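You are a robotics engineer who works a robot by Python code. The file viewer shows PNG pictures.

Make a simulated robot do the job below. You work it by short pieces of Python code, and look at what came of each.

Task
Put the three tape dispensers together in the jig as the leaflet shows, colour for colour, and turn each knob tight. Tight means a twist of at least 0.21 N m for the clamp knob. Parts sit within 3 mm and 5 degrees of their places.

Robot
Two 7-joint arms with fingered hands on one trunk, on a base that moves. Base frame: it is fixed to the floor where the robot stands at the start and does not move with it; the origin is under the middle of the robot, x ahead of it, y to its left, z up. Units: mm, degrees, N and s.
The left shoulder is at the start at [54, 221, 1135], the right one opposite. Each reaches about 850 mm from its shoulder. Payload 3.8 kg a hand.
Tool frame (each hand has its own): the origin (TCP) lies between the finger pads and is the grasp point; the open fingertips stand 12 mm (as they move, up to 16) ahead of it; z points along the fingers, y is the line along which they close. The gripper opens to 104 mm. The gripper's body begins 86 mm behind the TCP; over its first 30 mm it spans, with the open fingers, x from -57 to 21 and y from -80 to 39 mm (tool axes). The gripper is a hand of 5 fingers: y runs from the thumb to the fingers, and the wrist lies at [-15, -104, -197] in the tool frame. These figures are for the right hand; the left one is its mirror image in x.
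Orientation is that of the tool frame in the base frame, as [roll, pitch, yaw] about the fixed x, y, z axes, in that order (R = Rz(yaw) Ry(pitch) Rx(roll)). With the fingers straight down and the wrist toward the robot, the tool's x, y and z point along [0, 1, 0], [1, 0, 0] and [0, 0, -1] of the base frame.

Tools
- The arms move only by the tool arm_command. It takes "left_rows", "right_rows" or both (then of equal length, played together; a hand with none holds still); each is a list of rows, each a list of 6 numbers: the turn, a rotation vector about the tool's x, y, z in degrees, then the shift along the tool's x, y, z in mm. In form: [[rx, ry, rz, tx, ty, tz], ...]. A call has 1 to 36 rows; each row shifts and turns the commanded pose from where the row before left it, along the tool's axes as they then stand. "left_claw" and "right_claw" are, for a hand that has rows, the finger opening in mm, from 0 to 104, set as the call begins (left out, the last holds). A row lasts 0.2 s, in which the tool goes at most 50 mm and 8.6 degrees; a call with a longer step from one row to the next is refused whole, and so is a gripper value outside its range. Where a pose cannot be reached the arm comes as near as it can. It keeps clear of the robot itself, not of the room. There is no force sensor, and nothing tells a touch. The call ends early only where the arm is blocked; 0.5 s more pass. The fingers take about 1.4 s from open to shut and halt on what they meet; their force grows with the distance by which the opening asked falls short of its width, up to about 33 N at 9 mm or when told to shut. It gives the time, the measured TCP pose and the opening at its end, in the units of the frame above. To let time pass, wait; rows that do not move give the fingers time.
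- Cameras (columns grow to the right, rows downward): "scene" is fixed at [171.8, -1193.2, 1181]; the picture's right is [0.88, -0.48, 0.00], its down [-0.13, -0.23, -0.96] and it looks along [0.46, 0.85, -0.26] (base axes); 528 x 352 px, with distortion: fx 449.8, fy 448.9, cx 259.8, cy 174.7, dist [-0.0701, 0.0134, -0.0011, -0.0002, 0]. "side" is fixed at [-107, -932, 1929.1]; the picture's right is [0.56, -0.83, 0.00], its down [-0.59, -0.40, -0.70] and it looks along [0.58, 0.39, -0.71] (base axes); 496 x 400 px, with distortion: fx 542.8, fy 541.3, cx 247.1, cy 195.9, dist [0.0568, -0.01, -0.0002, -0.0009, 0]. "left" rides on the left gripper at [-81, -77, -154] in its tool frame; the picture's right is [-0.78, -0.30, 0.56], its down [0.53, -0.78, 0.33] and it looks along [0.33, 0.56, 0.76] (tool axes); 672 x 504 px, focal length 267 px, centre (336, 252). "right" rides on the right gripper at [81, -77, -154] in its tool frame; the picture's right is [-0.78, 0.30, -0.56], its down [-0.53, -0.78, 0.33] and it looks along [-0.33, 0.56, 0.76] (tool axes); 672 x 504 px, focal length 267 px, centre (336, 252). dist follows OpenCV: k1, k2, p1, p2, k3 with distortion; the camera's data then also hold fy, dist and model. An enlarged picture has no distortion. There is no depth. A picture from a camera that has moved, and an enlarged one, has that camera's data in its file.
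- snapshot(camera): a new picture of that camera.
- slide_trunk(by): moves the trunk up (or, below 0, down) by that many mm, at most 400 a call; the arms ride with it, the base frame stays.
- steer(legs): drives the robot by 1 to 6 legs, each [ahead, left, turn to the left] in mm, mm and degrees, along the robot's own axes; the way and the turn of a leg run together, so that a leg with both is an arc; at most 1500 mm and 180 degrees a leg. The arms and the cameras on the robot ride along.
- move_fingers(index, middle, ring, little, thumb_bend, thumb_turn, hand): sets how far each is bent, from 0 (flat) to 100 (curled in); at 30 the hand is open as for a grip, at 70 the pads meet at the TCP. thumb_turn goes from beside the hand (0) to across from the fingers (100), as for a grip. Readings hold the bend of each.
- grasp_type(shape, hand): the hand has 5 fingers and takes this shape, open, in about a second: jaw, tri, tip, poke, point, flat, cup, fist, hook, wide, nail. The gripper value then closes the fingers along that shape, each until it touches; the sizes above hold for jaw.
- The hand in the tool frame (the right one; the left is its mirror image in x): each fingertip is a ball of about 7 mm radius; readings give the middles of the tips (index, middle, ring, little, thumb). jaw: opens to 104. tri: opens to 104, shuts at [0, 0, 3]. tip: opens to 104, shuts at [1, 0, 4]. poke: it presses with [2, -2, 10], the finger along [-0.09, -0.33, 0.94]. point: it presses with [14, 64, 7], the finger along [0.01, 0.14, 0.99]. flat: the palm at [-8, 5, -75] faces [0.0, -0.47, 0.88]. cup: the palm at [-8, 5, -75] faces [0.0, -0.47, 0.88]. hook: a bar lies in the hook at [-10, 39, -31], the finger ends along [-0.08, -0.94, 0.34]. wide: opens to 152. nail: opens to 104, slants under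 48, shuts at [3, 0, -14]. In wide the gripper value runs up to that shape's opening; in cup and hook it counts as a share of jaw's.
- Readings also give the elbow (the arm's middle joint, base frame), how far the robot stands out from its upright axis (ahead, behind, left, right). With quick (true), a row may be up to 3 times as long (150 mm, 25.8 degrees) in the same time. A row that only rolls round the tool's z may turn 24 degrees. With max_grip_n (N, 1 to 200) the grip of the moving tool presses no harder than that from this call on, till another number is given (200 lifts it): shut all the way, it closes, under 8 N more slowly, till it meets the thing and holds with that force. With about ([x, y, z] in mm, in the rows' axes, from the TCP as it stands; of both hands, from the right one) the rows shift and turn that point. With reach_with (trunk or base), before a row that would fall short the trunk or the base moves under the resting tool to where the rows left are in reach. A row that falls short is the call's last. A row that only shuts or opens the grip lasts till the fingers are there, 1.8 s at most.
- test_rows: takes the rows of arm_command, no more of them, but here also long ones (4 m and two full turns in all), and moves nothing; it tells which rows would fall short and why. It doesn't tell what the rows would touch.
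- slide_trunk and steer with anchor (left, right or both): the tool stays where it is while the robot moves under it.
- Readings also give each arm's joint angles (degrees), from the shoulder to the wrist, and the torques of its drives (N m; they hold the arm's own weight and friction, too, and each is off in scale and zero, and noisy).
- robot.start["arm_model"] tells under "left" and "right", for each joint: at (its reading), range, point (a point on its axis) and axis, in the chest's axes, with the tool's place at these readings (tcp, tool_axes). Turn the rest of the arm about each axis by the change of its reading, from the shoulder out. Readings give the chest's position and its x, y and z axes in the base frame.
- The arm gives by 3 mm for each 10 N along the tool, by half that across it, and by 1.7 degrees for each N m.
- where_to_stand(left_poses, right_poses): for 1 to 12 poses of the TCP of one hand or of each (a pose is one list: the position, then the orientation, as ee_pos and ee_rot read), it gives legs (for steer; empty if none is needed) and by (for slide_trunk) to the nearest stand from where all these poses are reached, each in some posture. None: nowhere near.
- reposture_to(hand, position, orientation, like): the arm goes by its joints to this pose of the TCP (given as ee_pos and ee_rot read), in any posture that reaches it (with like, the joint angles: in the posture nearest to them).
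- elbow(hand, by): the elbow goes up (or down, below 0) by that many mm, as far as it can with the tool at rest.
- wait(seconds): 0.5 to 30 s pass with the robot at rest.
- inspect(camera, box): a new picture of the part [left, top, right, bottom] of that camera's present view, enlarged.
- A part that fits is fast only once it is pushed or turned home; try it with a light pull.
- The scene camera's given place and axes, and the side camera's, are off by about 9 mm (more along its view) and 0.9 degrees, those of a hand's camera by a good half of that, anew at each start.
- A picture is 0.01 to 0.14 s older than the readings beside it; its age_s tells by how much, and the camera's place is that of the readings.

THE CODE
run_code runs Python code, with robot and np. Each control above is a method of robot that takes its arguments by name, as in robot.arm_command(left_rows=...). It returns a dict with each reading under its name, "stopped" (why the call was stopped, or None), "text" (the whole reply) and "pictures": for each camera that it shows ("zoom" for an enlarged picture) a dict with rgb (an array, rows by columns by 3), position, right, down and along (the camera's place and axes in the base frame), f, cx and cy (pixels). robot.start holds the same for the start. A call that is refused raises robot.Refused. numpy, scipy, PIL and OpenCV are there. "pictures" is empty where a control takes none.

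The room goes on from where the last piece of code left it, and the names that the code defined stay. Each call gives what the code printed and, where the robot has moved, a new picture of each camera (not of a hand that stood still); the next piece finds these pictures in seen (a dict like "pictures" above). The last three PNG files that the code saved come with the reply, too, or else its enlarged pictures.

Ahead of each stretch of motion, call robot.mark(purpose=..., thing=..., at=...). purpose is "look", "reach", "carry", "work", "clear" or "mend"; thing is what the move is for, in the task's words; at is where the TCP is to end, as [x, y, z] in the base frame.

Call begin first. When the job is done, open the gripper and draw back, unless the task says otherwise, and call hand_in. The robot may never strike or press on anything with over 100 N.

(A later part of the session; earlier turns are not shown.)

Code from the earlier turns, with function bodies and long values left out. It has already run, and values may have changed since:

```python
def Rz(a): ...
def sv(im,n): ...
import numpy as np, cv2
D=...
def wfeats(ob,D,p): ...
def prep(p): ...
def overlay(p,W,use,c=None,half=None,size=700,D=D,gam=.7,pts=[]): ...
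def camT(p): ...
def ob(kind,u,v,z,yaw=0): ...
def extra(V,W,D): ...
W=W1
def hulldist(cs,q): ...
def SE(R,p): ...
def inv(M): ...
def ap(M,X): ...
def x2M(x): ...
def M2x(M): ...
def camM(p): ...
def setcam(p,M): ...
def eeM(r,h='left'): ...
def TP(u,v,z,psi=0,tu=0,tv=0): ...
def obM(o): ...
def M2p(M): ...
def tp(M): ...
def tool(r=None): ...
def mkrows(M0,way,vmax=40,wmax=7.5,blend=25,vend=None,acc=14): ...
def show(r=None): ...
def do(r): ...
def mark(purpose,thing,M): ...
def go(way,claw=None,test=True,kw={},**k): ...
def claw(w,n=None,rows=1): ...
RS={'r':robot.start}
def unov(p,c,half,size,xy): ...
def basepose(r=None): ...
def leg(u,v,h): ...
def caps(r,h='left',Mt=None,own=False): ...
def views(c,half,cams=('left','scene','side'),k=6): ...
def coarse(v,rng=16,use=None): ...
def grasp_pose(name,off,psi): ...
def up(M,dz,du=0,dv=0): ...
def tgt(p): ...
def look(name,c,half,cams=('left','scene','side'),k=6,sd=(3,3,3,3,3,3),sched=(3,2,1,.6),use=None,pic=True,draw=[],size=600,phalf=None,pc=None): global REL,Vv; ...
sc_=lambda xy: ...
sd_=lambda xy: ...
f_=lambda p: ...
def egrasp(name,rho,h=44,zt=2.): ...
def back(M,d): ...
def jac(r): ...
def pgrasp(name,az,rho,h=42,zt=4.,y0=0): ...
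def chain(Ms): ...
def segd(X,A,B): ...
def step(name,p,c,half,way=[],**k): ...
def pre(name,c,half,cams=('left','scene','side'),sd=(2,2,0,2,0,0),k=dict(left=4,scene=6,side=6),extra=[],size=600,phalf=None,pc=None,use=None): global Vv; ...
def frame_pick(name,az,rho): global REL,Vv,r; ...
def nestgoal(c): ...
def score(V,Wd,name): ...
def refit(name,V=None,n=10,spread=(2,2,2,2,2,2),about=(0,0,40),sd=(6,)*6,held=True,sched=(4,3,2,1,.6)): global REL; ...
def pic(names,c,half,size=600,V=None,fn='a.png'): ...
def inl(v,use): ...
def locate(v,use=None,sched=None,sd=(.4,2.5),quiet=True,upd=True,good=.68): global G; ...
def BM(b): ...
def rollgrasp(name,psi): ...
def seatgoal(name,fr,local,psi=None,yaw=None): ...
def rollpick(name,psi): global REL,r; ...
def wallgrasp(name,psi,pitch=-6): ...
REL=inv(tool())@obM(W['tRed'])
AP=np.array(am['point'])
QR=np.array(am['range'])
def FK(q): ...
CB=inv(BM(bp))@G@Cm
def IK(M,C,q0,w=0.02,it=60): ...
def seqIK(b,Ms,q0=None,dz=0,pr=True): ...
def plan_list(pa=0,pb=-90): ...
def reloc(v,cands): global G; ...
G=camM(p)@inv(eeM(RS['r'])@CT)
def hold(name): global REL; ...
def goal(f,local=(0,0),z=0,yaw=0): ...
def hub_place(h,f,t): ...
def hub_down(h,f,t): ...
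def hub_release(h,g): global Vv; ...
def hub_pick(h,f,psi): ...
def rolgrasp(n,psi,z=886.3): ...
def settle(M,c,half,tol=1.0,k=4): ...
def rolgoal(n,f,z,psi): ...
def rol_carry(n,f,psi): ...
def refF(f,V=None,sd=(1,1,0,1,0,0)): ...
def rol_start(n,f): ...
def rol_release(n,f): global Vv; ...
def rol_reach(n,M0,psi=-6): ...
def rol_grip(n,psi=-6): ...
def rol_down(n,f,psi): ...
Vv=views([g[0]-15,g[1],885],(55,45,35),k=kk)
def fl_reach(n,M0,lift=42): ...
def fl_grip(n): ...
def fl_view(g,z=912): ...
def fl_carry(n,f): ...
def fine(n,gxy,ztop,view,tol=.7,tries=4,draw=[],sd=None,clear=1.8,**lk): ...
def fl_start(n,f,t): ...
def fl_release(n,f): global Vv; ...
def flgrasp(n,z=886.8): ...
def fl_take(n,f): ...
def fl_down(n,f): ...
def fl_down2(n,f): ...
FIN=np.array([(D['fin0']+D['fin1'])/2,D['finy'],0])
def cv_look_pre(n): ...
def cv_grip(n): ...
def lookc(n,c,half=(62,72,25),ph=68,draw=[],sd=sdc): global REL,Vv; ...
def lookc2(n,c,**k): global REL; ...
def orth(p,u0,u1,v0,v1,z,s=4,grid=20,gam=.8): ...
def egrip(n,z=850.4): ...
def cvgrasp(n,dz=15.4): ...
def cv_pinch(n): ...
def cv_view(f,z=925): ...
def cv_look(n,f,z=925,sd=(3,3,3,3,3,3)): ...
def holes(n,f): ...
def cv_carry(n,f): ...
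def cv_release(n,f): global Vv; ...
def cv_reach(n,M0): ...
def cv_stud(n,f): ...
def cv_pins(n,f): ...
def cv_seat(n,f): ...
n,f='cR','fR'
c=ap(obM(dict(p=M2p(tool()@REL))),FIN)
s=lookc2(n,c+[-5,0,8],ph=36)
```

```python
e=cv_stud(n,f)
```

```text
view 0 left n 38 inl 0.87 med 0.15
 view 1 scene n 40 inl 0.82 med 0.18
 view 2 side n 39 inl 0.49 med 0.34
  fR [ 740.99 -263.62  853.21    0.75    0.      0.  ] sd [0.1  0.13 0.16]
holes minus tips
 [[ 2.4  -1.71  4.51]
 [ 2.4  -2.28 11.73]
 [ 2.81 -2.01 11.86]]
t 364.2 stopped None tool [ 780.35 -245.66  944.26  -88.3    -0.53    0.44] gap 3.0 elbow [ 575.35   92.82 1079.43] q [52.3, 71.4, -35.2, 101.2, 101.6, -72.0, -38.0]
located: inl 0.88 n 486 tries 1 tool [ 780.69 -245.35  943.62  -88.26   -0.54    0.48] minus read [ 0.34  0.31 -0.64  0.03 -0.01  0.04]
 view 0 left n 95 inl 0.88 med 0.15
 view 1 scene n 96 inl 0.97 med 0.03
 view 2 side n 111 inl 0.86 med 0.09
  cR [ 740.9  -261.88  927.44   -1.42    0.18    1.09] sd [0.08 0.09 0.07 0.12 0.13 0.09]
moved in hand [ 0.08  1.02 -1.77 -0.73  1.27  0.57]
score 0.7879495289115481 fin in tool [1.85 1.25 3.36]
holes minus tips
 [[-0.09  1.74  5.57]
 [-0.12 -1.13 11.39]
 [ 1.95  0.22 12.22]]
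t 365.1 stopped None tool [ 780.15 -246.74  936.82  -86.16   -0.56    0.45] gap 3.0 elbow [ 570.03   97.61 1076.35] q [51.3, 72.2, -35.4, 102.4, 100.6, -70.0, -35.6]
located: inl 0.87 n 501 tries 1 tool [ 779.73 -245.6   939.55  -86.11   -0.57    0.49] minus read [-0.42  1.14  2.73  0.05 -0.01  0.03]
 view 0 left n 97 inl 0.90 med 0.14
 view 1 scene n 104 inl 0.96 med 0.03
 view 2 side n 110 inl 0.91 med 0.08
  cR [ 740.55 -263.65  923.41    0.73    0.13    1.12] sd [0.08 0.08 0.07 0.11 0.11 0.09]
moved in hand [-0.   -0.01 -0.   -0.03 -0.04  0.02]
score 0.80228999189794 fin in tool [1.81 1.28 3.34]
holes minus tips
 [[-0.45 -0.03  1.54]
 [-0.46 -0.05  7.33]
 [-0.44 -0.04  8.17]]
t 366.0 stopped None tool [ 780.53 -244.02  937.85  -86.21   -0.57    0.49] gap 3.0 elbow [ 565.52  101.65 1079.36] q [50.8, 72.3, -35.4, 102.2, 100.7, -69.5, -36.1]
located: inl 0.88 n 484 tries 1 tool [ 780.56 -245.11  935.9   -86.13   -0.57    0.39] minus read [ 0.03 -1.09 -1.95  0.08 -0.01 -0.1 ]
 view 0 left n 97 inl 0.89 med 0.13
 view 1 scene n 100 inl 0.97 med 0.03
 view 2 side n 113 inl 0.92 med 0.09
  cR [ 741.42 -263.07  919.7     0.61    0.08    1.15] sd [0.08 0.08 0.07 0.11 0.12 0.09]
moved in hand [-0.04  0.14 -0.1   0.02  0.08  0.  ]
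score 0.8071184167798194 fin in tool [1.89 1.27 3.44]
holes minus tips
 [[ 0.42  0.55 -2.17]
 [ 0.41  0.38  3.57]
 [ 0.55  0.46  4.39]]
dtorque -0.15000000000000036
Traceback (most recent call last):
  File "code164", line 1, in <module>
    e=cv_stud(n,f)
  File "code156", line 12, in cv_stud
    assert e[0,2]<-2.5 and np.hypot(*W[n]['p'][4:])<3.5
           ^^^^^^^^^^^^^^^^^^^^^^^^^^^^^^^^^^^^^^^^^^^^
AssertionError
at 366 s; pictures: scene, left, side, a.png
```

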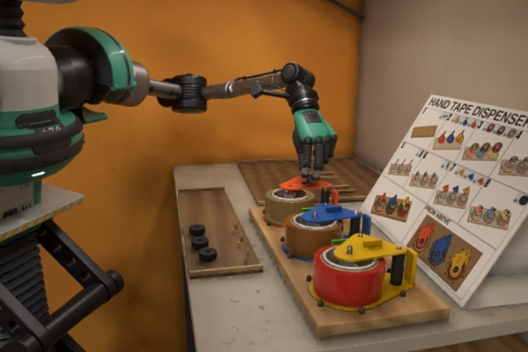

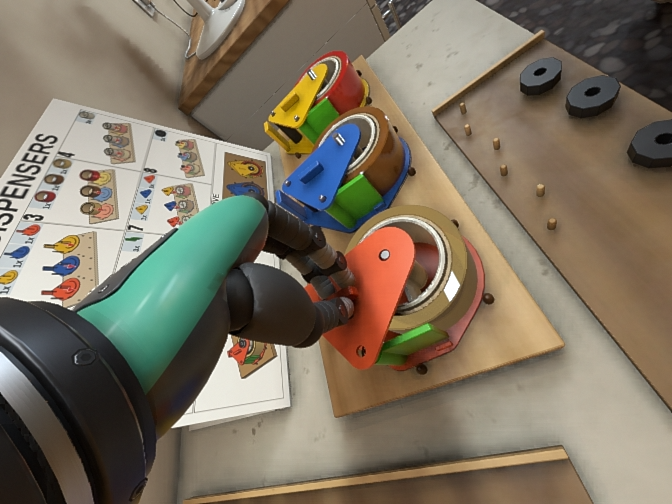

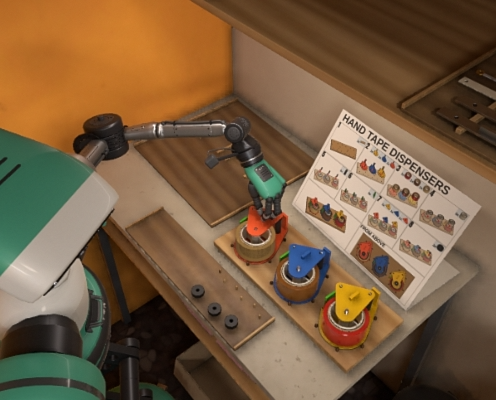

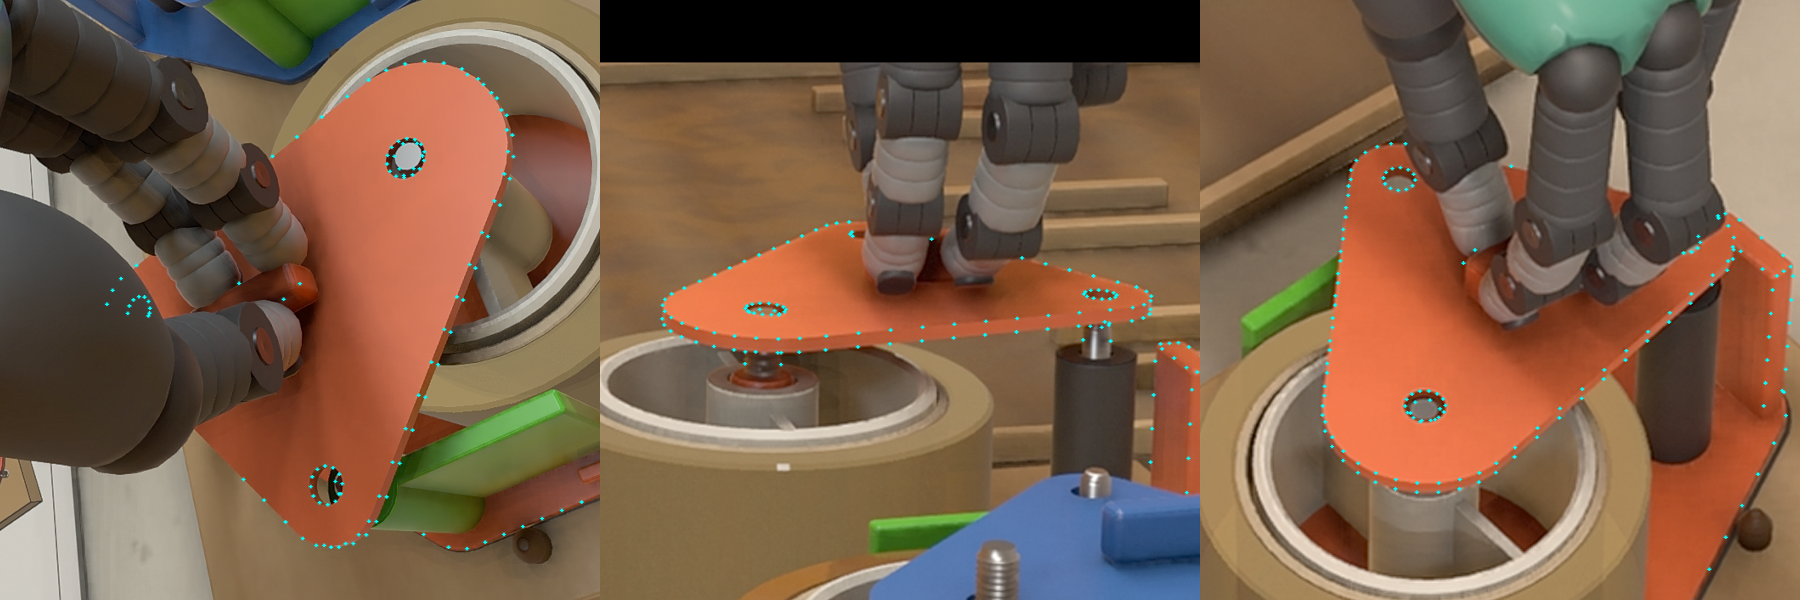

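```python
e=cv_pins(n,f)
if e[1:,2].max()<-1.2 and np.hypot(*W[n]['p'][4:])<3.5:
    cv_seat(n,f)
print(W[n]['p'])
```

```text
view 0 left n 40 inl 0.82 med 0.15
 view 1 scene n 39 inl 0.69 med 0.22
 view 2 side n 46 inl 0.63 med 0.19
  fR [ 740.98 -263.65  853.21    0.67    0.      0.  ] sd [0.1  0.12 0.15]
holes minus tips
 [[ 0.43  0.58 -2.17]
 [ 0.42  0.5   3.57]
 [ 0.49  0.54  4.39]]
t 367.1 stopped None tool [ 781.27 -245.    926.9   -86.13   -0.58    0.49] gap 3.0 elbow [ 567.24   96.8  1076.9 ] q [50.0, 72.2, -35.6, 102.1, 100.5, -68.7, -36.6]
located: inl 0.83 n 493 tries 1 tool [ 780.35 -245.2   928.38  -86.13   -0.56    0.44] minus read [-0.92 -0.2   1.48 -0.    0.02 -0.04]
 view 0 left n 96 inl 0.86 med 0.15
 view 1 scene n 97 inl 0.93 med 0.05
 view 2 side n 105 inl 0.92 med 0.10
  cR [ 741.2  -263.17  912.2     0.63    0.11    1.21] sd [0.08 0.08 0.07 0.11 0.11 0.1 ]
moved in hand [ 0.02 -0.    0.02  0.01 -0.02 -0.  ]
score 0.787920221191695 fin in tool [1.89 1.28 3.44]
holes minus tips
 [[ 0.22  0.48 -9.66]
 [ 0.2   0.41 -3.99]
 [ 0.26  0.44 -3.11]]
dtorque 0.26000000000000156
 view 0 left n 57 inl 0.68 med 0.17
 view 1 scene n 43 inl 0.81 med 0.20
 view 2 side n 62 inl 0.60 med 0.22
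  fR [ 741.   -263.62  853.21    0.67    0.      0.  ] sd [0.09 0.11 0.13]
holes minus tips
 [[ 0.2   0.45 -9.66]
 [ 0.18  0.39 -3.99]
 [ 0.23  0.42 -3.11]]
t 368.0 stopped None tool [ 780.15 -246.29  925.58  -86.13   -0.55    0.34] gap 3.3 elbow [ 565.19   99.49 1075.24] q [49.7, 72.0, -35.8, 102.0, 100.2, -68.3, -36.7]
located: inl 0.86 n 473 tries 1 tool [ 780.56 -245.76  925.02  -86.12   -0.56    0.39] minus read [ 0.41  0.53 -0.56  0.01 -0.01  0.05]
 view 0 left n 85 inl 0.92 med 0.14
 view 1 scene n 92 inl 0.91 med 0.04
 view 2 side n 99 inl 0.92 med 0.11
  cR [ 741.62 -264.23  908.42    1.47   -0.1     0.4 ] sd [0.08 0.09 0.08 0.12 0.12 0.1 ]
moved in hand [-0.23 -0.76  0.83  0.2  -0.49 -0.39]
score 0.799753414354945 fin in tool [1.67 1.12 3.35]
 view 0 left n 57 inl 0.86 med 0.18
 view 1 scene n 48 inl 0.75 med 0.17
 view 2 side n 65 inl 0.68 med 0.19
  fR [ 740.97 -263.58  853.21    0.67    0.      0.  ] sd [0.08 0.1  0.12]
holes minus tips
 [[  0.65  -0.65 -13.45]
 [  0.63   0.42  -6.71]
 [ -0.13  -0.1   -6.54]]
dtorque 0.48999999999999844
[ 741.62 -264.23  908.42    1.47   -0.1     0.4 ]
at 368 s; pictures: scene, left, side, a.png
```

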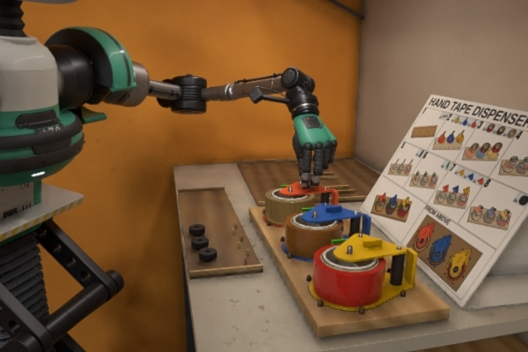

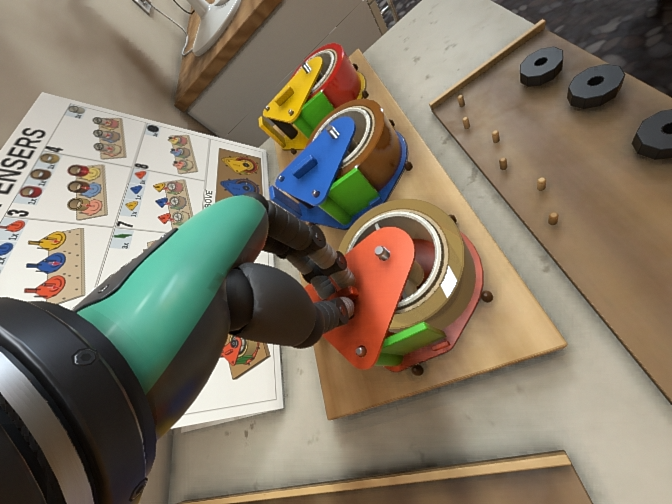

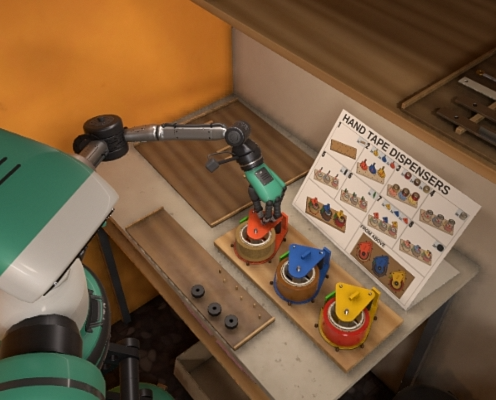

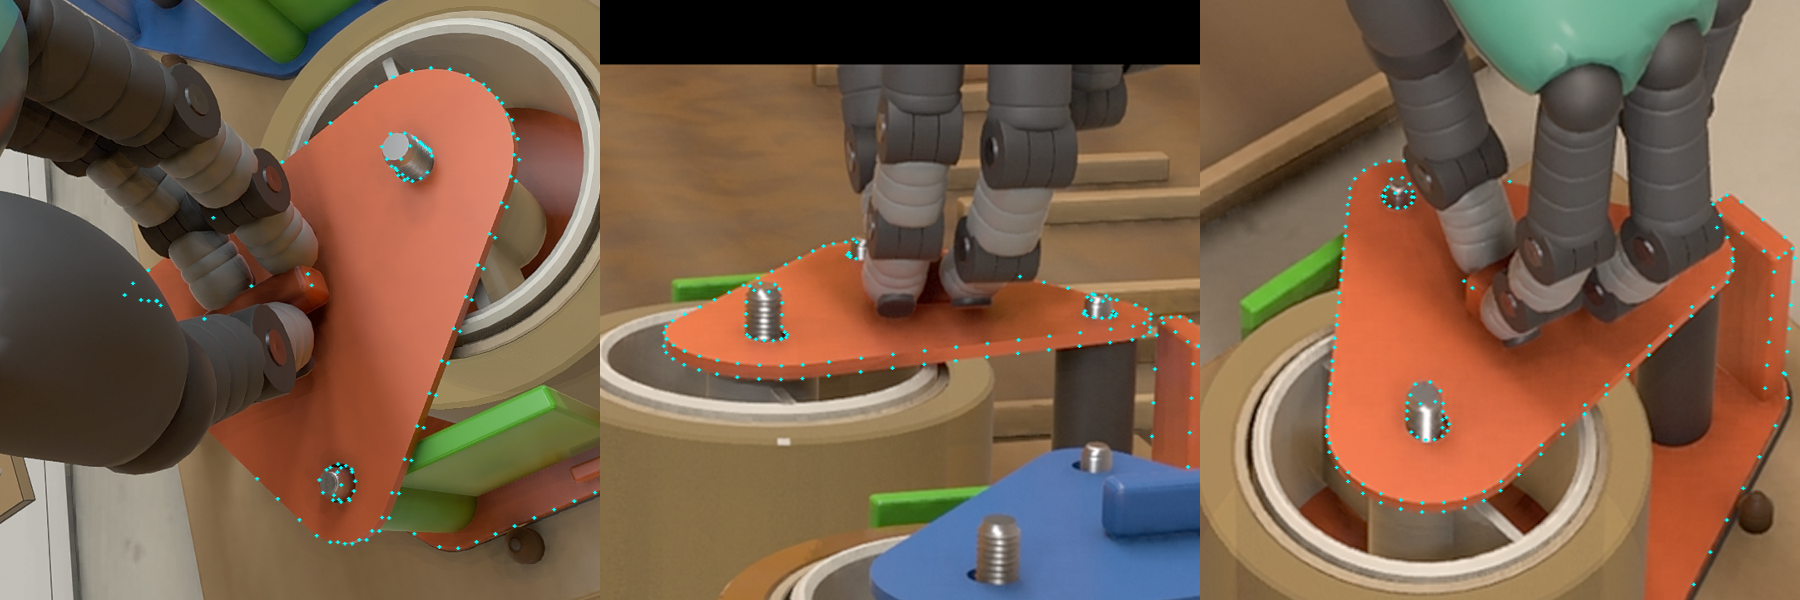

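```python
M0=cv_release(n,f)
ims=[]
r=robot.inspect(camera='left',box=[505,20,672,145]); ims.append(r['pictures']['zoom']['rgb'])
r=robot.inspect(camera='scene',box=[175,215,235,270]); ims.append(r['pictures']['zoom']['rgb'])
r=robot.inspect(camera='side',box=[180,275,250,340]); ims.append(r['pictures']['zoom']['rgb'])
import cv2
sv(np.hstack([cv2.resize(i,(int(i.shape[1]*520/i.shape[0]),520),interpolation=cv2.INTER_CUBIC) for i in ims]),'a.png')
ims=[]
r=robot.inspect(camera='left',box=[130,110,230,230]); ims.append(r['pictures']['zoom']['rgb'])
r=robot.inspect(camera='scene',box=[450,185,528,250]); ims.append(r['pictures']['zoom']['rgb'])
r=robot.inspect(camera='side',box=[395,185,480,275]); ims.append(r['pictures']['zoom']['rgb'])
sv(np.hstack([cv2.resize(i,(int(i.shape[1]*600/i.shape[0]),600),interpolation=cv2.INTER_CUBIC) for i in ims]),'c.png')
print(RS['r']['text'])
```

```text
t 369.9 stopped None tool [ 780.95 -246.07  927.22  -86.12   -0.56    0.39] gap 18.3 elbow [ 565.1    97.13 1075.82] q [50.0, 72.1, -35.6, 102.0, 100.4, -68.8, -36.6]
 view 0 left n 166 inl 0.82 med 0.09
 view 1 scene n 142 inl 0.88 med 0.10
 view 2 side n 163 inl 0.84 med 0.12
  cR [ 741.18 -263.59  908.28    1.     -0.33    0.42] sd [0.1  0.12 0.09 0.12 0.13 0.1 ]
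  fR [ 740.89 -263.49  853.21    0.56    0.      0.  ] sd [0.09 0.14 0.13]
  cam 0 [-0.01 -0.01 -0.03 -0.12 -0.38 -1.66] sd [0.12 0.11 0.11 0.39 0.46 0.29]
0.8184057732455321
holes minus tips
 [[  0.29  -0.1  -13.59]
 [  0.28   0.49  -6.88]
 [ -0.14   0.2   -6.92]]
time_s: 369.9
left_ee_pos: [681.6, -446.1, 923.2]
left_ee_rot: [179.4, 0.5, -12.0]
left_finger_gap: 18.3
left_shape: tri
left_bend: [63.0, 63.0, 95.0, 97.0, 63.0, 100.0]
left_fingertips: [[-9.6, 16.2, 4.0], [9.4, 16.2, 3.3], [25.5, -7.6, -56.3], [37.6, -8.2, -61.7], [-0.2, -17.2, 3.2]]
left_joint angles: [50.0, 72.1, -35.6, 102.0, 100.4, -68.8, -36.6]
left_joint torques: [9.98, 7.05, 8.9, 0.94, 0.45, 0.51, -0.11]
left_elbow: [568.1, -56.8, 1071.6]
right_ee_pos: [17.8, -877.3, 980.9]
right_ee_rot: [-180.0, -0.1, 44.6]
right_finger_gap: 103.6
right_shape: jaw
right_bend: [30.0, 30.0, 30.0, 30.0, 30.0, 97.0]
right_fingertips: [[5.3, 58.2, 3.3], [-10.7, 58.7, 4.2], [-27.8, 59.4, 0.3], [-42.9, 57.0, -18.9], [0.0, -58.9, 2.1]]
right_joint angles: [-16.9, 46.1, 61.9, 127.8, 70.7, -95.5, -2.4]
right_joint torques: [3.09, 10.11, 5.95, 2.23, 0.15, 0.76, 0.03]
right_elbow: [-211.0, -607.7, 965.1]
left joints allow a turn about the tool's z of: [140.0, -190.0]
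trunk travel left (down, up): [-213.0, 243.0]
robot x, y, heading: [119.4, -304.6, -45.4]
stands out: [563.0, 378.0, 565.0, 539.0]
chest position: [129.1, -311.4, 1142.1]
chest axes: [[0.6942, -0.7034, -0.1525], [0.7118, 0.7024, 0.0], [0.1071, -0.1086, 0.9883]]
at 370 s; pictures: scene, left, side, b.png
```

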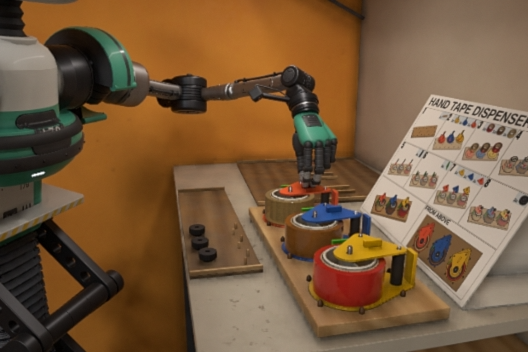

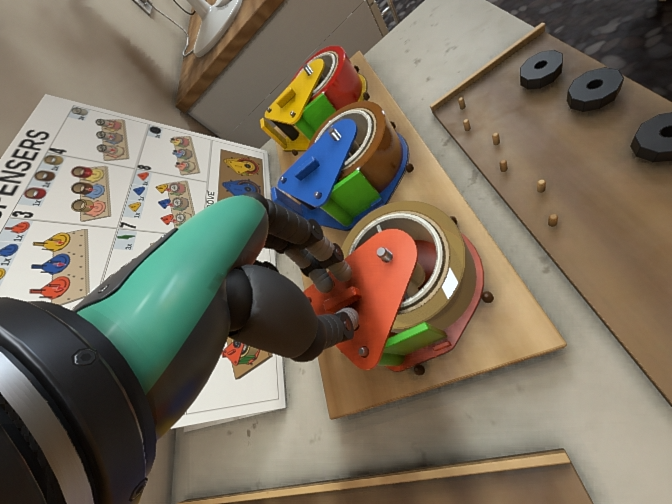

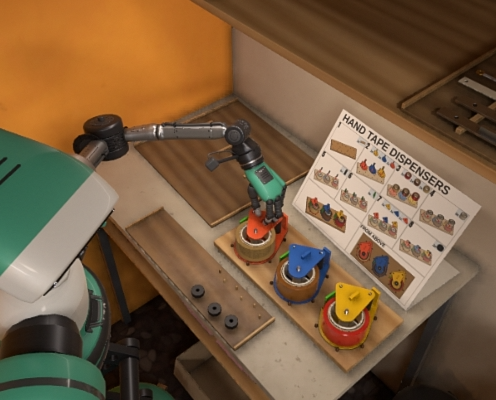

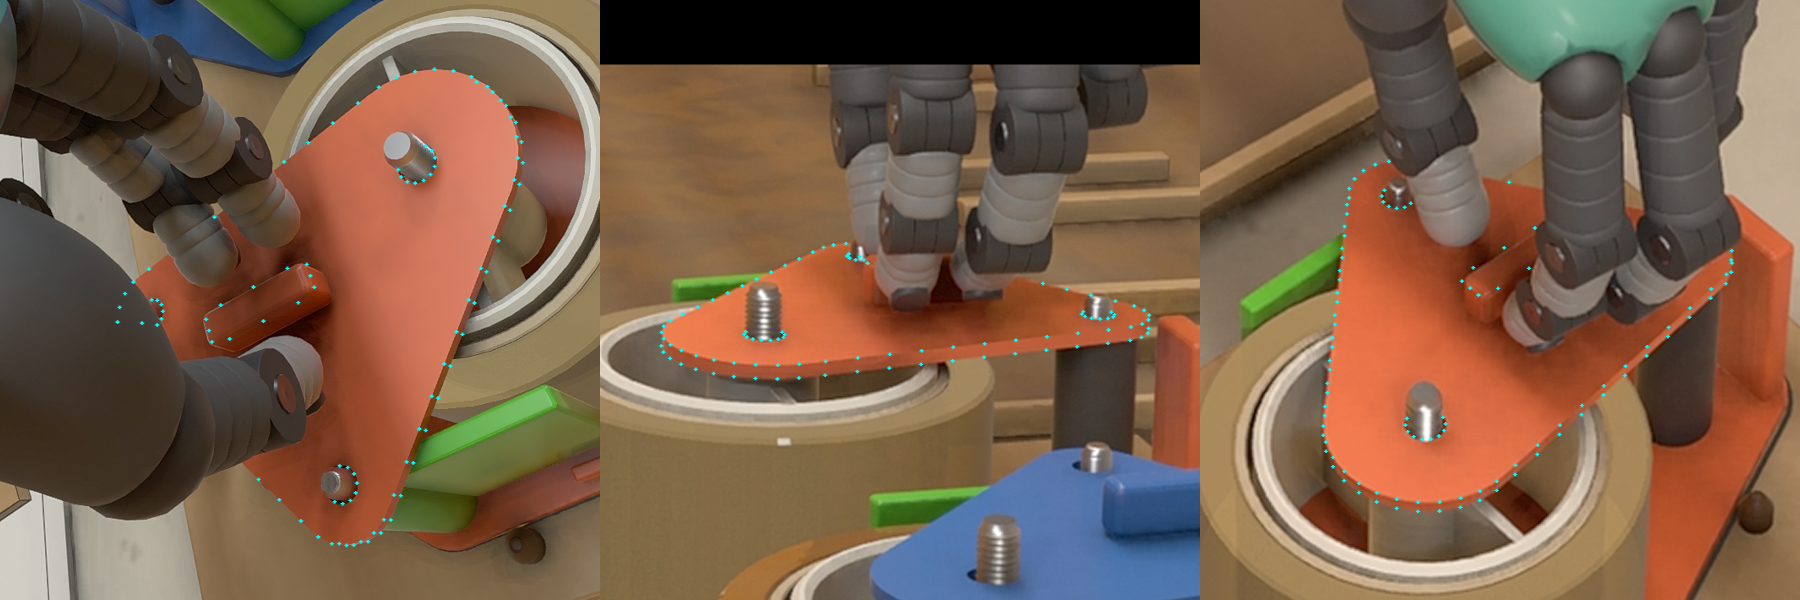

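```python
from PIL import Image
def zz(specs,h,fn):
    ims=[robot.inspect(camera=c,box=b)['pictures']['zoom']['rgb'] for c,b in specs]
    Image.fromarray(np.hstack([cv2.resize(np.asarray(i,np.uint8),(int(i.shape[1]*h/i.shape[0]),h),interpolation=cv2.INTER_CUBIC) for i in ims])).save(fn)
zz([('left',[505,20,672,170]),('scene',[175,215,235,270]),('side',[180,275,250,340])],560,'k1.png')
zz([('left',[135,110,225,200]),('scene',[465,185,528,245]),('side',[400,195,470,265])],600,'k2.png')
import os; print(os.getcwd())
```

```text
/workdir/runs/start0
at 370 s; pictures: none, as the robot has not moved
```

View /workdir/runs/start0/k1.png

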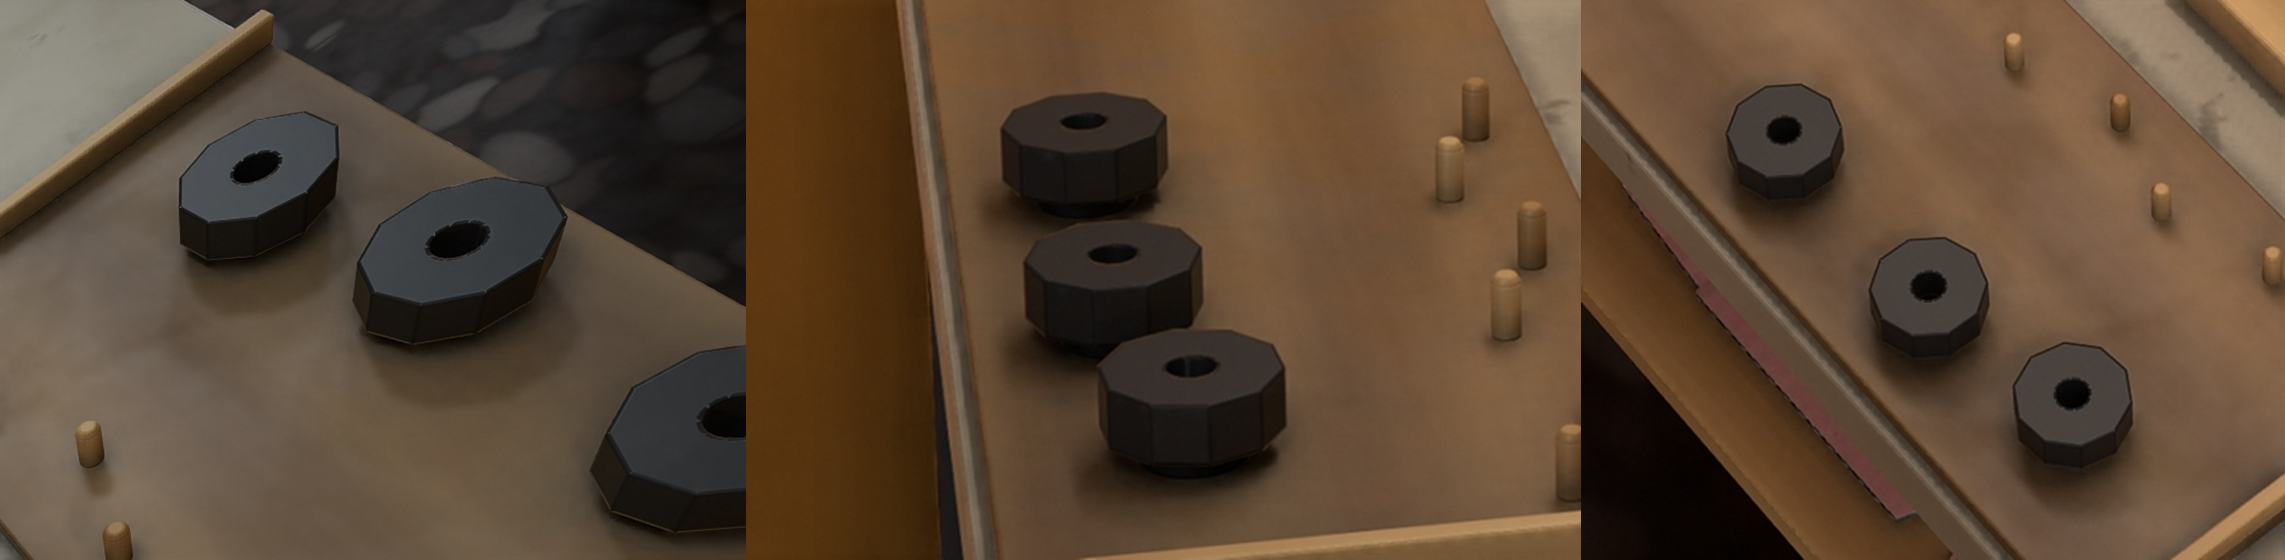

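View /workdir/runs/start0/k2.png

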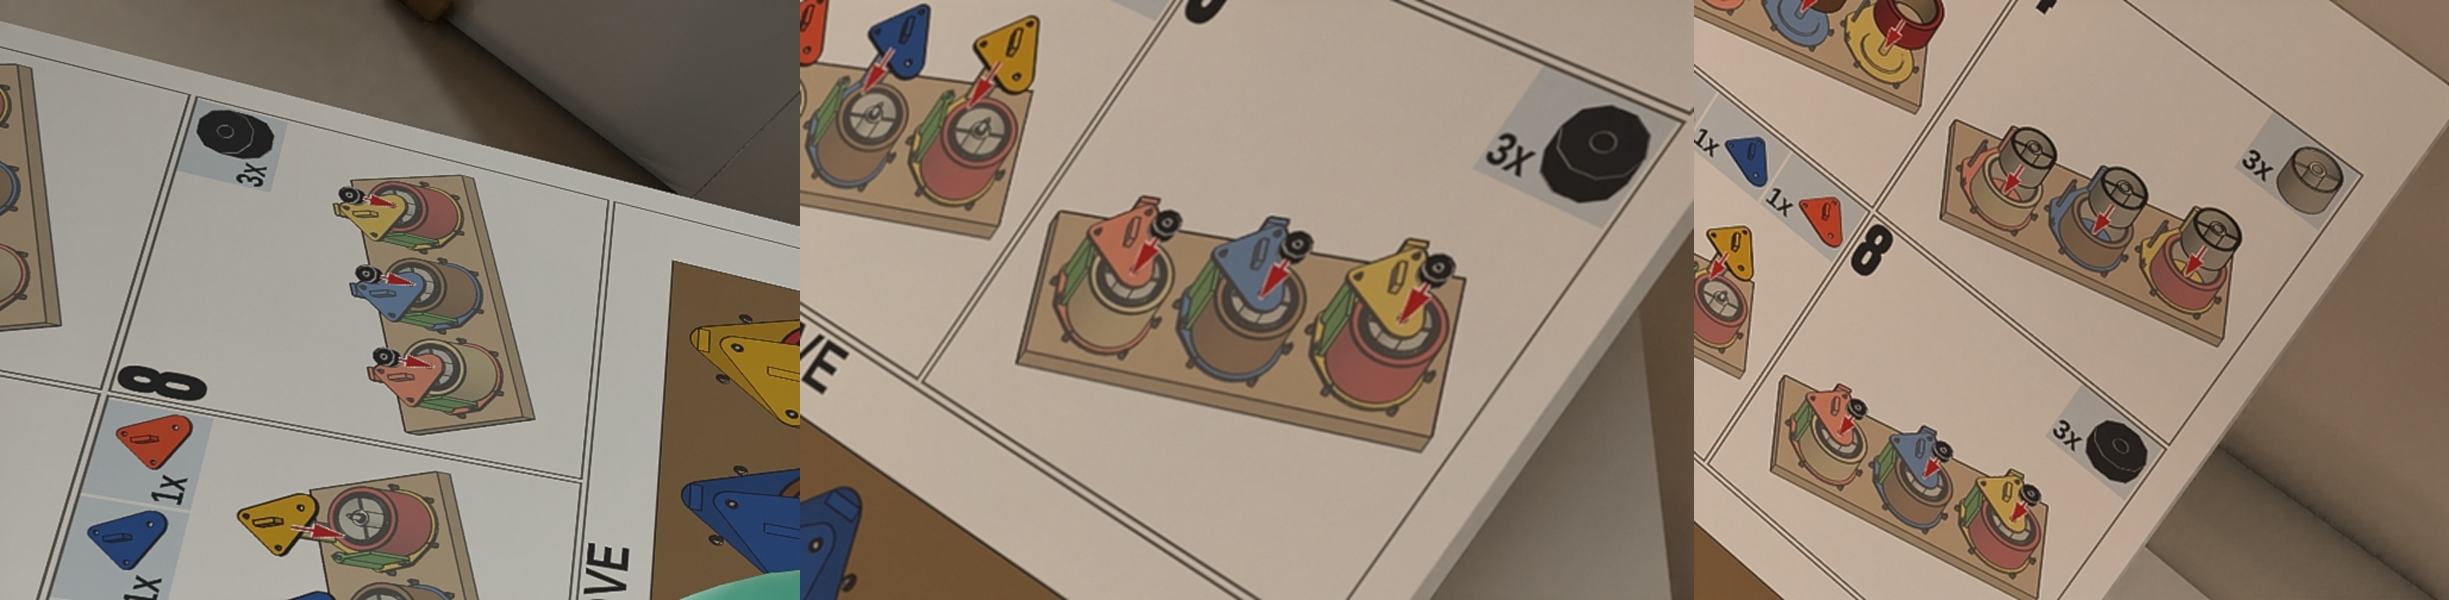

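```python
def sweep(b,uv,z=935,q0=None,marg=6,dz=0,pr=False):
    C=SE(np.eye(3),[0,0,dz])@BM(b)@CB
    q0=np.array(RS['r']['left_joint angles']) if q0 is None else q0
    qm,err,_=IK(TP(uv[0],uv[1],z,-60),C,q0); out={}
    for sg in (1,-1):
        q=qm.copy(); ps=-60
        while abs(ps)<330:
            q2,err,P=IK(TP(uv[0],uv[1],z,ps+sg*12),C,q)
            m=np.minimum(q2-QR[:,0],QR[:,1]-q2)
            if err>1 or m.min()<marg: break
            q=q2; ps+=sg*12; out[ps]=(q.copy(),P[3].copy())
    ks=sorted(out)
    if pr:
        for k in ks[::2]: print(k,np.round(out[k][0]).astype(int),np.round(out[k][1]).astype(int))
    return ks[0],ks[-1]
print('now',basepose())
for b in [(205,-267,-29.5),(90,-430,-20),(120,-500,-29.5),(110,-560,-29.5),(140,-560,-29.5),(150,-600,-20),(100,-600,-29.5)]:
    sh=ap(BM(b)@CB,AP[1])
    print(b,'shoulder',np.round(sh),[sweep(b,W[f]['p'][:2]) for f in('fR','fB','fY')],'|',[sweep(b,W[k]['p'][:2],z=855) for k in('k1','k2','k3')])
```

```text
now [ 202.56 -262.57  -29.52]
Traceback (most recent call last):
  File "code170", line 19, in <module>
    print(b,'shoulder',np.round(sh),[sweep(b,W[f]['p'][:2]) for f in('fR','fB','fY')],'|',[sweep(b,W[k]['p'][:2],z=855) for k in('k1','k2','k3')])
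                                                                                           ~~~~~^^^^^^^^^^^^^^^^^^^^^^^
  File "code170", line 15, in sweep
    return ks[0],ks[-1]
           ~~^^^
IndexError: list index out of range
at 370 s; pictures: none, as the robot has not moved
```

```python
def sweep(b,uv,z=935,q0=None,marg=4,dz=0,pr=False,p0=-60):
    C=SE(np.eye(3),[0,0,dz])@BM(b)@CB
    q0=np.array(RS['r']['left_joint angles']) if q0 is None else q0
    qm,err,_=IK(TP(uv[0],uv[1],z,p0),C,q0); out={}
    for sg in (1,-1):
        q=qm.copy(); ps=p0-(12 if sg>0 else 0)
        while abs(ps)<330:
            q2,err,P=IK(TP(uv[0],uv[1],z,ps+sg*12),C,q)
            m=np.minimum(q2-QR[:,0],QR[:,1]-q2)
            if err>1 or m.min()<marg: break
            q=q2; ps+=sg*12; out[ps]=(q.copy(),P[3].copy())
    ks=sorted(out)
    if pr:
        for k in ks[::2]: print(k,np.round(out[k][0]).astype(int),np.round(out[k][1]).astype(int))
    return (ks[0],ks[-1]) if ks else None
for b in [(203,-263,-29.5),(90,-430,-20),(120,-500,-29.5),(110,-560,-29.5),(140,-560,-29.5),(150,-600,-20),(100,-600,-29.5)]:
    sh=ap(BM(b)@CB,AP[1])
    print(b,'shoulder',np.round(sh),[sweep(b,W[f]['p'][:2]) for f in('fR','fB','fY')],'|',[sweep(b,W[k]['p'][:2],z=855) for k in('k1','k2','k3')])
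sweep((203,-263,-29.5),W['fR']['p'][:2],pr=True)
```

```text
(203, -263, -29.5) shoulder [ 357.  -96. 1139.] [(-228, 84), (-192, 96), (-132, 48)] | [None, None, (-276, -60)]
(90, -430, -20) shoulder [ 215. -240. 1139.] [(-132, 120), (-132, 96), (-108, 60)] | [(-228, -36), (-240, -36), (-240, 72)]
(120, -500, -29.5) shoulder [ 274. -333. 1139.] [(-156, 144), (-180, 108), (-168, 108)] | [(-216, -48), (-240, -72), (-252, -72)]
(110, -560, -29.5) shoulder [ 264. -393. 1139.] [(-120, 156), (-168, 120), (-168, 120)] | [(-216, -24), (-204, -48), (-240, -60)]
(140, -560, -29.5) shoulder [ 294. -393. 1139.] [(-120, 156), (-180, 120), (-192, 108)] | [(-216, -48), (-216, -60), (-216, -72)]
(150, -600, -20) shoulder [ 275. -410. 1139.] [(-132, 156), (-168, 120), (-180, 108)] | [(-204, -24), (-192, -48), (-240, -60)]
(100, -600, -29.5) shoulder [ 254. -433. 1139.] [(-108, 168), (-156, 144), (-168, 120)] | [(-204, -12), (-216, -36), (-204, -36)]
-228 [ 122   37 -127   81  123 -108 -164] [ 639  -78 1220]
-204 [ 121   39 -127   77  133 -105 -146] [ 639  -64 1214]
-180 [ 115   48 -116   77  134 -101 -125] [ 639  -28 1187]
-156 [  90   57  -78   83  121 -100  -97] [ 628   15 1115]
-132 [ 64  60 -45  92 110 -95 -73] [ 605   42 1063]
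-108 [ 54  67 -37 102 105 -80 -52] [ 581   79 1064]
-84 [ 49  76 -36 113  98 -65 -26] [ 560  111 1089]
-60 [ 47  82 -37 123  80 -58   8] [ 548  125 1106]
-36 [ 48  79 -38 129  60 -68  43] [ 554  118 1097]
-12 [ 51  70 -41 131  46 -89  68] [ 574   88 1066]
12 [  77   65  -68  128   47 -103   95] [ 605   55 1094]
36 [ 120   55 -115  120   68 -101  127] [ 625    9 1197]
60 [ 129   44 -126  110   86 -101  148] [ 628  -38 1237]
84 [ 130   36 -132   99  103 -102  163] [ 627  -72 1253]
at 370 s; pictures: none, as the robot has not moved
```

```python
for dz in(0,100,200):
  for b in [(90,-430,-20),(120,-500,-29.5),(140,-560,-29.5),(170,-540,-29.5)]:
    sh=ap(BM(b)@CB,AP[1])
    print(dz,b,'shoulder',np.round(sh[:2]),[sweep(b,W[f]['p'][:2],dz=dz) for f in('fR','fB','fY')],'|',[sweep(b,W[k]['p'][:2],z=855,dz=dz,p0=-80) for k in('k1','k2','k3')])
for f in('fR','fB','fY'): print(f); sweep((120,-500,-29.5),W[f]['p'][:2],pr=True)
print(); sweep((140,-560,-29.5),W['fB']['p'][:2],pr=True,dz=150)
```

```text
0 (90, -430, -20) shoulder [ 215. -240.] [(-132, 120), (-132, 96), (-108, 60)] | [(-236, -32), (-236, -32), (-236, 64)]
0 (120, -500, -29.5) shoulder [ 274. -333.] [(-156, 144), (-180, 108), (-168, 108)] | [(-212, -56), (-212, -68), (-248, -68)]
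0 (140, -560, -29.5) shoulder [ 294. -393.] [(-120, 156), (-180, 120), (-192, 108)] | [(-212, -44), (-224, -56), (-212, -68)]
0 (170, -540, -29.5) shoulder [ 324. -373.] [(-132, 144), (-192, 108), (-216, 96)] | [(-224, -68), (-224, -80), (-260, -92)]
100 (90, -430, -20) shoulder [ 215. -240.] [(-132, 144), (-120, 108), (-96, 48)] | [(-236, 76), (-236, 76), (-236, 64)]
100 (120, -500, -29.5) shoulder [ 274. -333.] [(-180, -12), (-204, 108), (-156, 120)] | [(-224, -20), (-248, -32), (-248, -32)]
100 (140, -560, -29.5) shoulder [ 294. -393.] [(-180, 0), (-204, 108), (-204, 96)] | [(-212, 4), (-236, -32), (-248, -32)]
100 (170, -540, -29.5) shoulder [ 324. -373.] [(-192, -12), (-216, 96), (-216, 84)] | [(-224, -20), (-248, -44), (-260, -56)]
200 (90, -430, -20) shoulder [ 215. -240.] [(-108, 96), (-108, 84), (-84, 36)] | [(-224, 100), (-236, 88), (-236, 88)]
200 (120, -500, -29.5) shoulder [ 274. -333.] [(-168, 132), (-192, 108), (-132, 60)] | [(-236, -20), (-248, -32), (-248, 88)]
200 (140, -560, -29.5) shoulder [ 294. -393.] [(-168, 132), (-192, 108), (-192, 48)] | [(-224, -68), (-236, -8), (-248, -32)]
200 (170, -540, -29.5) shoulder [ 324. -373.] [(-180, 0), (-204, 96), (-216, 96)] | [(-236, -68), (-260, -8), (-260, -20)]
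fR
-156 [ 118   67 -122   55  129 -111 -138] [ 521 -176 1169]
-132 [  80   75  -65   61  117 -109 -111] [ 497 -143 1117]
-108 [ 47  82 -32  71 119 -95 -89] [ 464 -111 1110]
-84 [ 42  98 -41  84 133 -70 -74] [ 426  -83 1167]
-60 [ 40 109 -47  96 136 -48 -54] [ 395  -76 1214]
-36 [ 29 121 -45 107 129 -28 -23] [ 381  -92 1268]
-12 [ 11 136 -38 115 103 -13  34] [ 394 -152 1336]
12 [ 21 123 -34 119  70 -44  79] [ 393 -108 1285]
36 [ 12 118 -21 117  68 -65 101] [ 422 -114 1266]
60 [ -5 114  -1 111  73 -84 119] [ 456 -130 1247]
84 [-21 119  12 101  86 -92 136] [ 485 -163 1253]
108 [-31 124  18  89 100 -98 150] [ 506 -194 1253]
132 [-36 133  12  76 121 -98 161] [ 521 -233 1262]
fB
-180 [ 114   45 -123   54  132 -110 -145] [ 559 -277 1182]
-156 [ 109   54 -110   58  132 -104 -122] [ 551 -238 1163]
-132 [  82   62  -65   67  116 -100  -94] [ 532 -196 1104]
-108 [ 57  66 -34  80 106 -92 -70] [ 505 -166 1067]
-84 [ 48  77 -32  92 106 -72 -47] [ 476 -125 1090]
-60 [ 44  86 -34 104  97 -56 -17] [ 454 -101 1123]
-36 [ 43  89 -35 113  76 -55  21] [ 447  -95 1135]
-12 [ 45  84 -35 118  57 -70  53] [ 458 -106 1115]
12 [ 49  73 -36 118  45 -92  75] [ 483 -136 1077]
36 [  77   69  -66  112   48 -105  100] [ 512 -165 1102]
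60 [ 115   61 -111  103   67 -105  127] [ 535 -203 1175]
84 [ 127   49 -130   91   88 -104  147] [ 544 -250 1220]
108 [ 125   43 -133   78  103 -107  162] [ 551 -281 1222]
fY
-168 [ 104   22 -114   29  139 -110 -131] [ 560 -397 1154]
-144 [  93   37  -79   48  118 -100  -99] [ 567 -324 1121]
-120 [ 74  43 -47  66  98 -95 -71] [ 553 -284 1062]
-96 [ 67  50 -43  81  93 -81 -46] [ 538 -241 1049]
-72 [ 62  56 -43  94  81 -71 -16] [ 526 -210 1050]
-48 [ 61  58 -45 103  63 -70  17] [ 521 -201 1051]
-24 [ 63  55 -47 107  47 -81  46] [ 527 -215 1046]
0 [ 65  48 -50 106  36 -97  68] [ 537 -249 1039]
24 [  93   47  -84   99   50 -101  101] [ 561 -273 1121]
48 [ 119   34 -119   88   78  -96  127] [ 558 -329 1214]
72 [ 119   25 -124   74   93 -102  141] [ 554 -374 1218]
96 [ 117   17 -131   57  109 -106  154] [ 547 -413 1212]

-204 [  94   52 -112   61  109 -102 -167] [ 574 -309 1260]
-180 [  89   54 -105   56  117 -101 -151] [ 569 -297 1249]
-156 [  71   59  -73   58  111 -100 -130] [ 548 -266 1214]
-132 [  49   62  -43   66  106  -94 -108] [ 518 -234 1185]
-108 [ 38  72 -40  77 114 -75 -89] [ 493 -194 1205]
-84 [ 30  83 -41  89 120 -51 -69] [ 472 -164 1244]
-60 [ 26  91 -44 100 110 -30 -37] [ 460 -151 1282]
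-36 [ 23  95 -44 110  66 -25  26] [ 456 -148 1298]
-12 [ 26  92 -46 115  40 -42  69] [ 459 -150 1284]
12 [ 28  84 -44 117  34 -66  89] [ 470 -161 1246]
36 [ 32  73 -42 113  31 -88 104] [ 483 -187 1199]
60 [  47   66  -55  105   38 -103  123] [ 509 -220 1190]
84 [  81   63  -92   94   60 -104  147] [ 548 -254 1237]
108 [  99   55 -117   82   84  -99  165] [ 570 -292 1277]
at 370 s; pictures: none, as the robot has not moved
```

```python
X,T_=wfeats(dict(W['k1'],p=np.zeros(6)),D,Vv[0])[:2]
top=X[np.abs(X[:,2]-D['kn_h'])<.1]; rr=np.hypot(top[:,0],top[:,1]); az=np.degrees(np.arctan2(top[:,1],top[:,0]))
print(np.round(np.c_[az,rr][rr>10][:8],1)); vert=X[np.abs(T_[:,2])>.9]; print(np.round(np.degrees(np.arctan2(vert[:,1],vert[:,0])),1),np.round(np.hypot(vert[:,0],vert[:,1]),1))
mark('clear','red cover',up(tool(),120))
r=do(robot.slide_trunk(by=120))
print(r['text'])
```

```text
[[ 5.8 15.5]
 [18.  15.2]
 [30.2 15.5]
 [41.8 15.5]
 [54.  15.2]
 [66.2 15.5]
 [77.8 15.5]
 [90.  15.2]]
[   0.    0.   36.   36.   72.   72.  108.  108.  144.  144.  180.  180. -144. -144. -108. -108.  -72.  -72.  -36.  -36.] [15.9 15.9 15.9 15.9 15.9 15.9 15.9 15.9 15.9 15.9 15.9 15.9 15.9 15.9 15.9 15.9 15.9 15.9 15.9 15.9]
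t 371.9 stopped None tool [ 779.69 -245.92 1048.52  -86.02   -0.68    0.68] gap 18.2 elbow [ 553.47   70.36 1150.37] q [39.7, 57.8, -23.3, 94.2, 88.9, -79.5, -37.9]
time_s: 371.9
left_ee_pos: [680.6, -445.5, 1044.5]
left_ee_rot: [179.3, 0.8, -11.9]
left_finger_gap: 18.2
left_shape: tri
left_bend: [63.0, 63.0, 95.0, 96.0, 63.0, 100.0]
left_fingertips: [[-9.6, 16.2, 4.0], [9.4, 16.2, 3.3], [25.5, -7.6, -56.3], [35.5, -8.9, -61.9], [-0.2, -17.2, 3.2]]
left_joint angles: [39.7, 57.8, -23.3, 94.2, 88.9, -79.5, -37.9]
left_joint torques: [11.55, 7.0, 8.18, 2.79, 0.53, 0.4, -0.06]
left_elbow: [549.7, -79.3, 1146.2]
right_ee_pos: [17.2, -876.7, 1098.6]
right_ee_rot: [-179.9, -0.2, 44.6]
right_finger_gap: 103.6
right_shape: jaw
right_bend: [30.0, 30.0, 30.0, 30.0, 30.0, 97.0]
right_fingertips: [[5.3, 58.2, 3.3], [-10.7, 58.7, 4.2], [-27.8, 59.4, 0.3], [-42.9, 57.0, -18.9], [0.0, -58.9, 2.1]]
right_joint angles: [-9.2, 44.4, 51.0, 123.9, 62.6, -99.8, -4.1]
right_joint torques: [5.22, 11.18, 5.63, 3.25, 0.26, 0.64, 0.09]
right_elbow: [-194.4, -612.9, 1072.3]
trunk travel left (down, up): [-333.0, 123.0]
robot x, y, heading: [119.4, -304.6, -45.4]
stands out: [562.0, 378.0, 536.0, 539.0]
chest position: [105.9, -288.3, 1262.4]
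chest axes: [[0.7018, -0.7112, -0.0415], [0.7118, 0.7024, 0.0], [0.0292, -0.0295, 0.9991]]
at 372 s; pictures: scene, right, left, side
```

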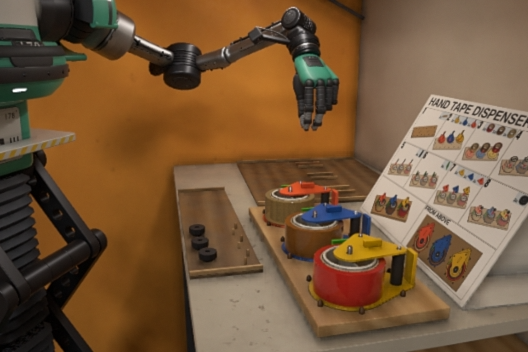

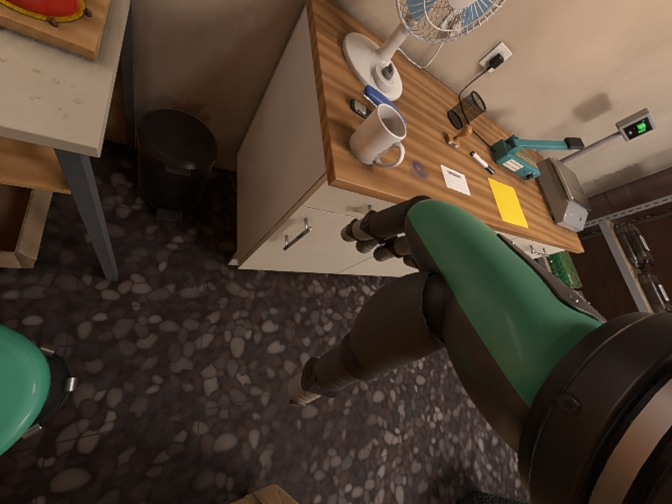

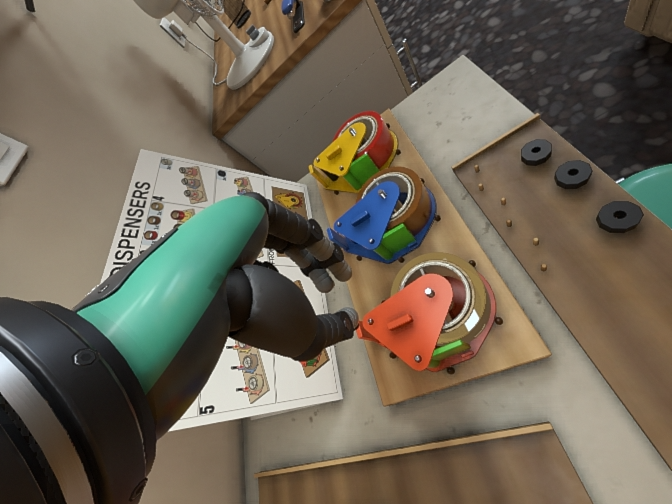

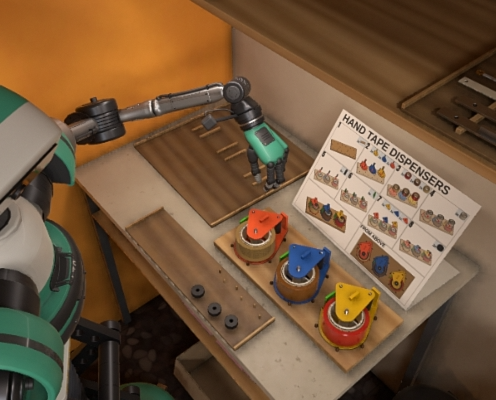

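```python
r=RS['r']; x,y,h=r['robot x, y, heading']; CB0=CB.copy()
CB=inv(SE(Rz(h),[x,y,0]))@SE(np.array(r['chest axes']).T,r['chest position']); print(CB)
def flo(cam,px,z=0):
    p=seen[cam]; d=np.array(p['along'])+np.array(p['right'])*(px[0]-p['cx'])/p['f']+np.array(p['down'])*(px[1]-p['cy'])/p['f']
    o=np.array(p['position']); return ap(G,o+d*(z-o[2])/d[2])
for z in(0,300,600):
    print(z,'right',[np.round(flo('right',q,z)[:2]) for q in[(275,485),(235,503),(300,503),(490,492),(76,385)]],'left',[np.round(flo('left',q,z)[:2]) for q in[(625,28),(672,40),(632,0)]])
print('right hand',ap(G,r['right_ee_pos']))
zz([('right',[180,430,560,504]),],300,'k1.png'); zz([('left',[560,0,672,80])],400,'k2.png')
for b in [(120,-430,-20),(140,-470,-25),(150,-500,-29.5),(170,-540,-29.5),(170,-500,-15)]:
    sh=ap(BM(b)@CB,AP[1])
    print(b,'shoulder',np.round(sh),[sweep(b,W[f]['p'][:2],marg=9) for f in('fR','fB','fY')],'|',[sweep(b,W[k]['p'][:2],z=855,p0=-80) for k in('k1','k2','k3')])
```

```text
[[   1.     -0.      0.04  -21.09]
 [   0.      1.      0.      1.83]
 [  -0.04    0.      1.   1262.4 ]
 [   0.      0.      0.      1.  ]]
0 right [array([ -267., -1207.]), array([ -270., -1053.]), array([ -362., -1309.]), array([ -776., -2610.]), array([ 211., -564.])] left [array([ -319., -1256.]), array([ -344., -1073.]), array([ -422., -1369.])]
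300 right [array([ -148., -1094.]), array([-150., -977.]), array([ -220., -1171.]), array([ -535., -2161.]), array([ 216., -605.])] left [array([ -65., -985.]), array([ -84., -848.]), array([ -142., -1070.])]
600 right [array([ -28., -981.]), array([ -30., -900.]), array([  -78., -1034.]), array([ -293., -1712.]), array([ 221., -645.])] left [array([ 189., -714.]), array([ 177., -623.]), array([ 138., -771.])]
right hand [ 259.52 -842.25 1101.24]
(120, -430, -20) shoulder [ 214. -227. 1261.] [(-132, 48), (-120, 36), (-96, 48)] | [(-236, 76), (-236, 76), (-236, 64)]
(140, -470, -25) shoulder [ 251. -276. 1261.] [(-168, 60), (-156, 36), (-120, 36)] | [(-236, 88), (-248, -44), (-248, 64)]
(150, -500, -29.5) shoulder [ 276. -315. 1261.] [(-180, 72), (-192, 36), (-156, 24)] | [(-236, 88), (-248, -8), (-248, -44)]
(170, -540, -29.5) shoulder [ 296. -355. 1261.] [(-180, 84), (-192, 36), (-192, 24)] | [(-224, 4), (-248, -20), (-260, -32)]
(170, -500, -15) shoulder [ 246. -289. 1261.] [(-156, 48), (-156, 36), (-120, 36)] | [(-236, 88), (-248, 76), (-248, 76)]
at 372 s; pictures: k1.png, k2.png
```

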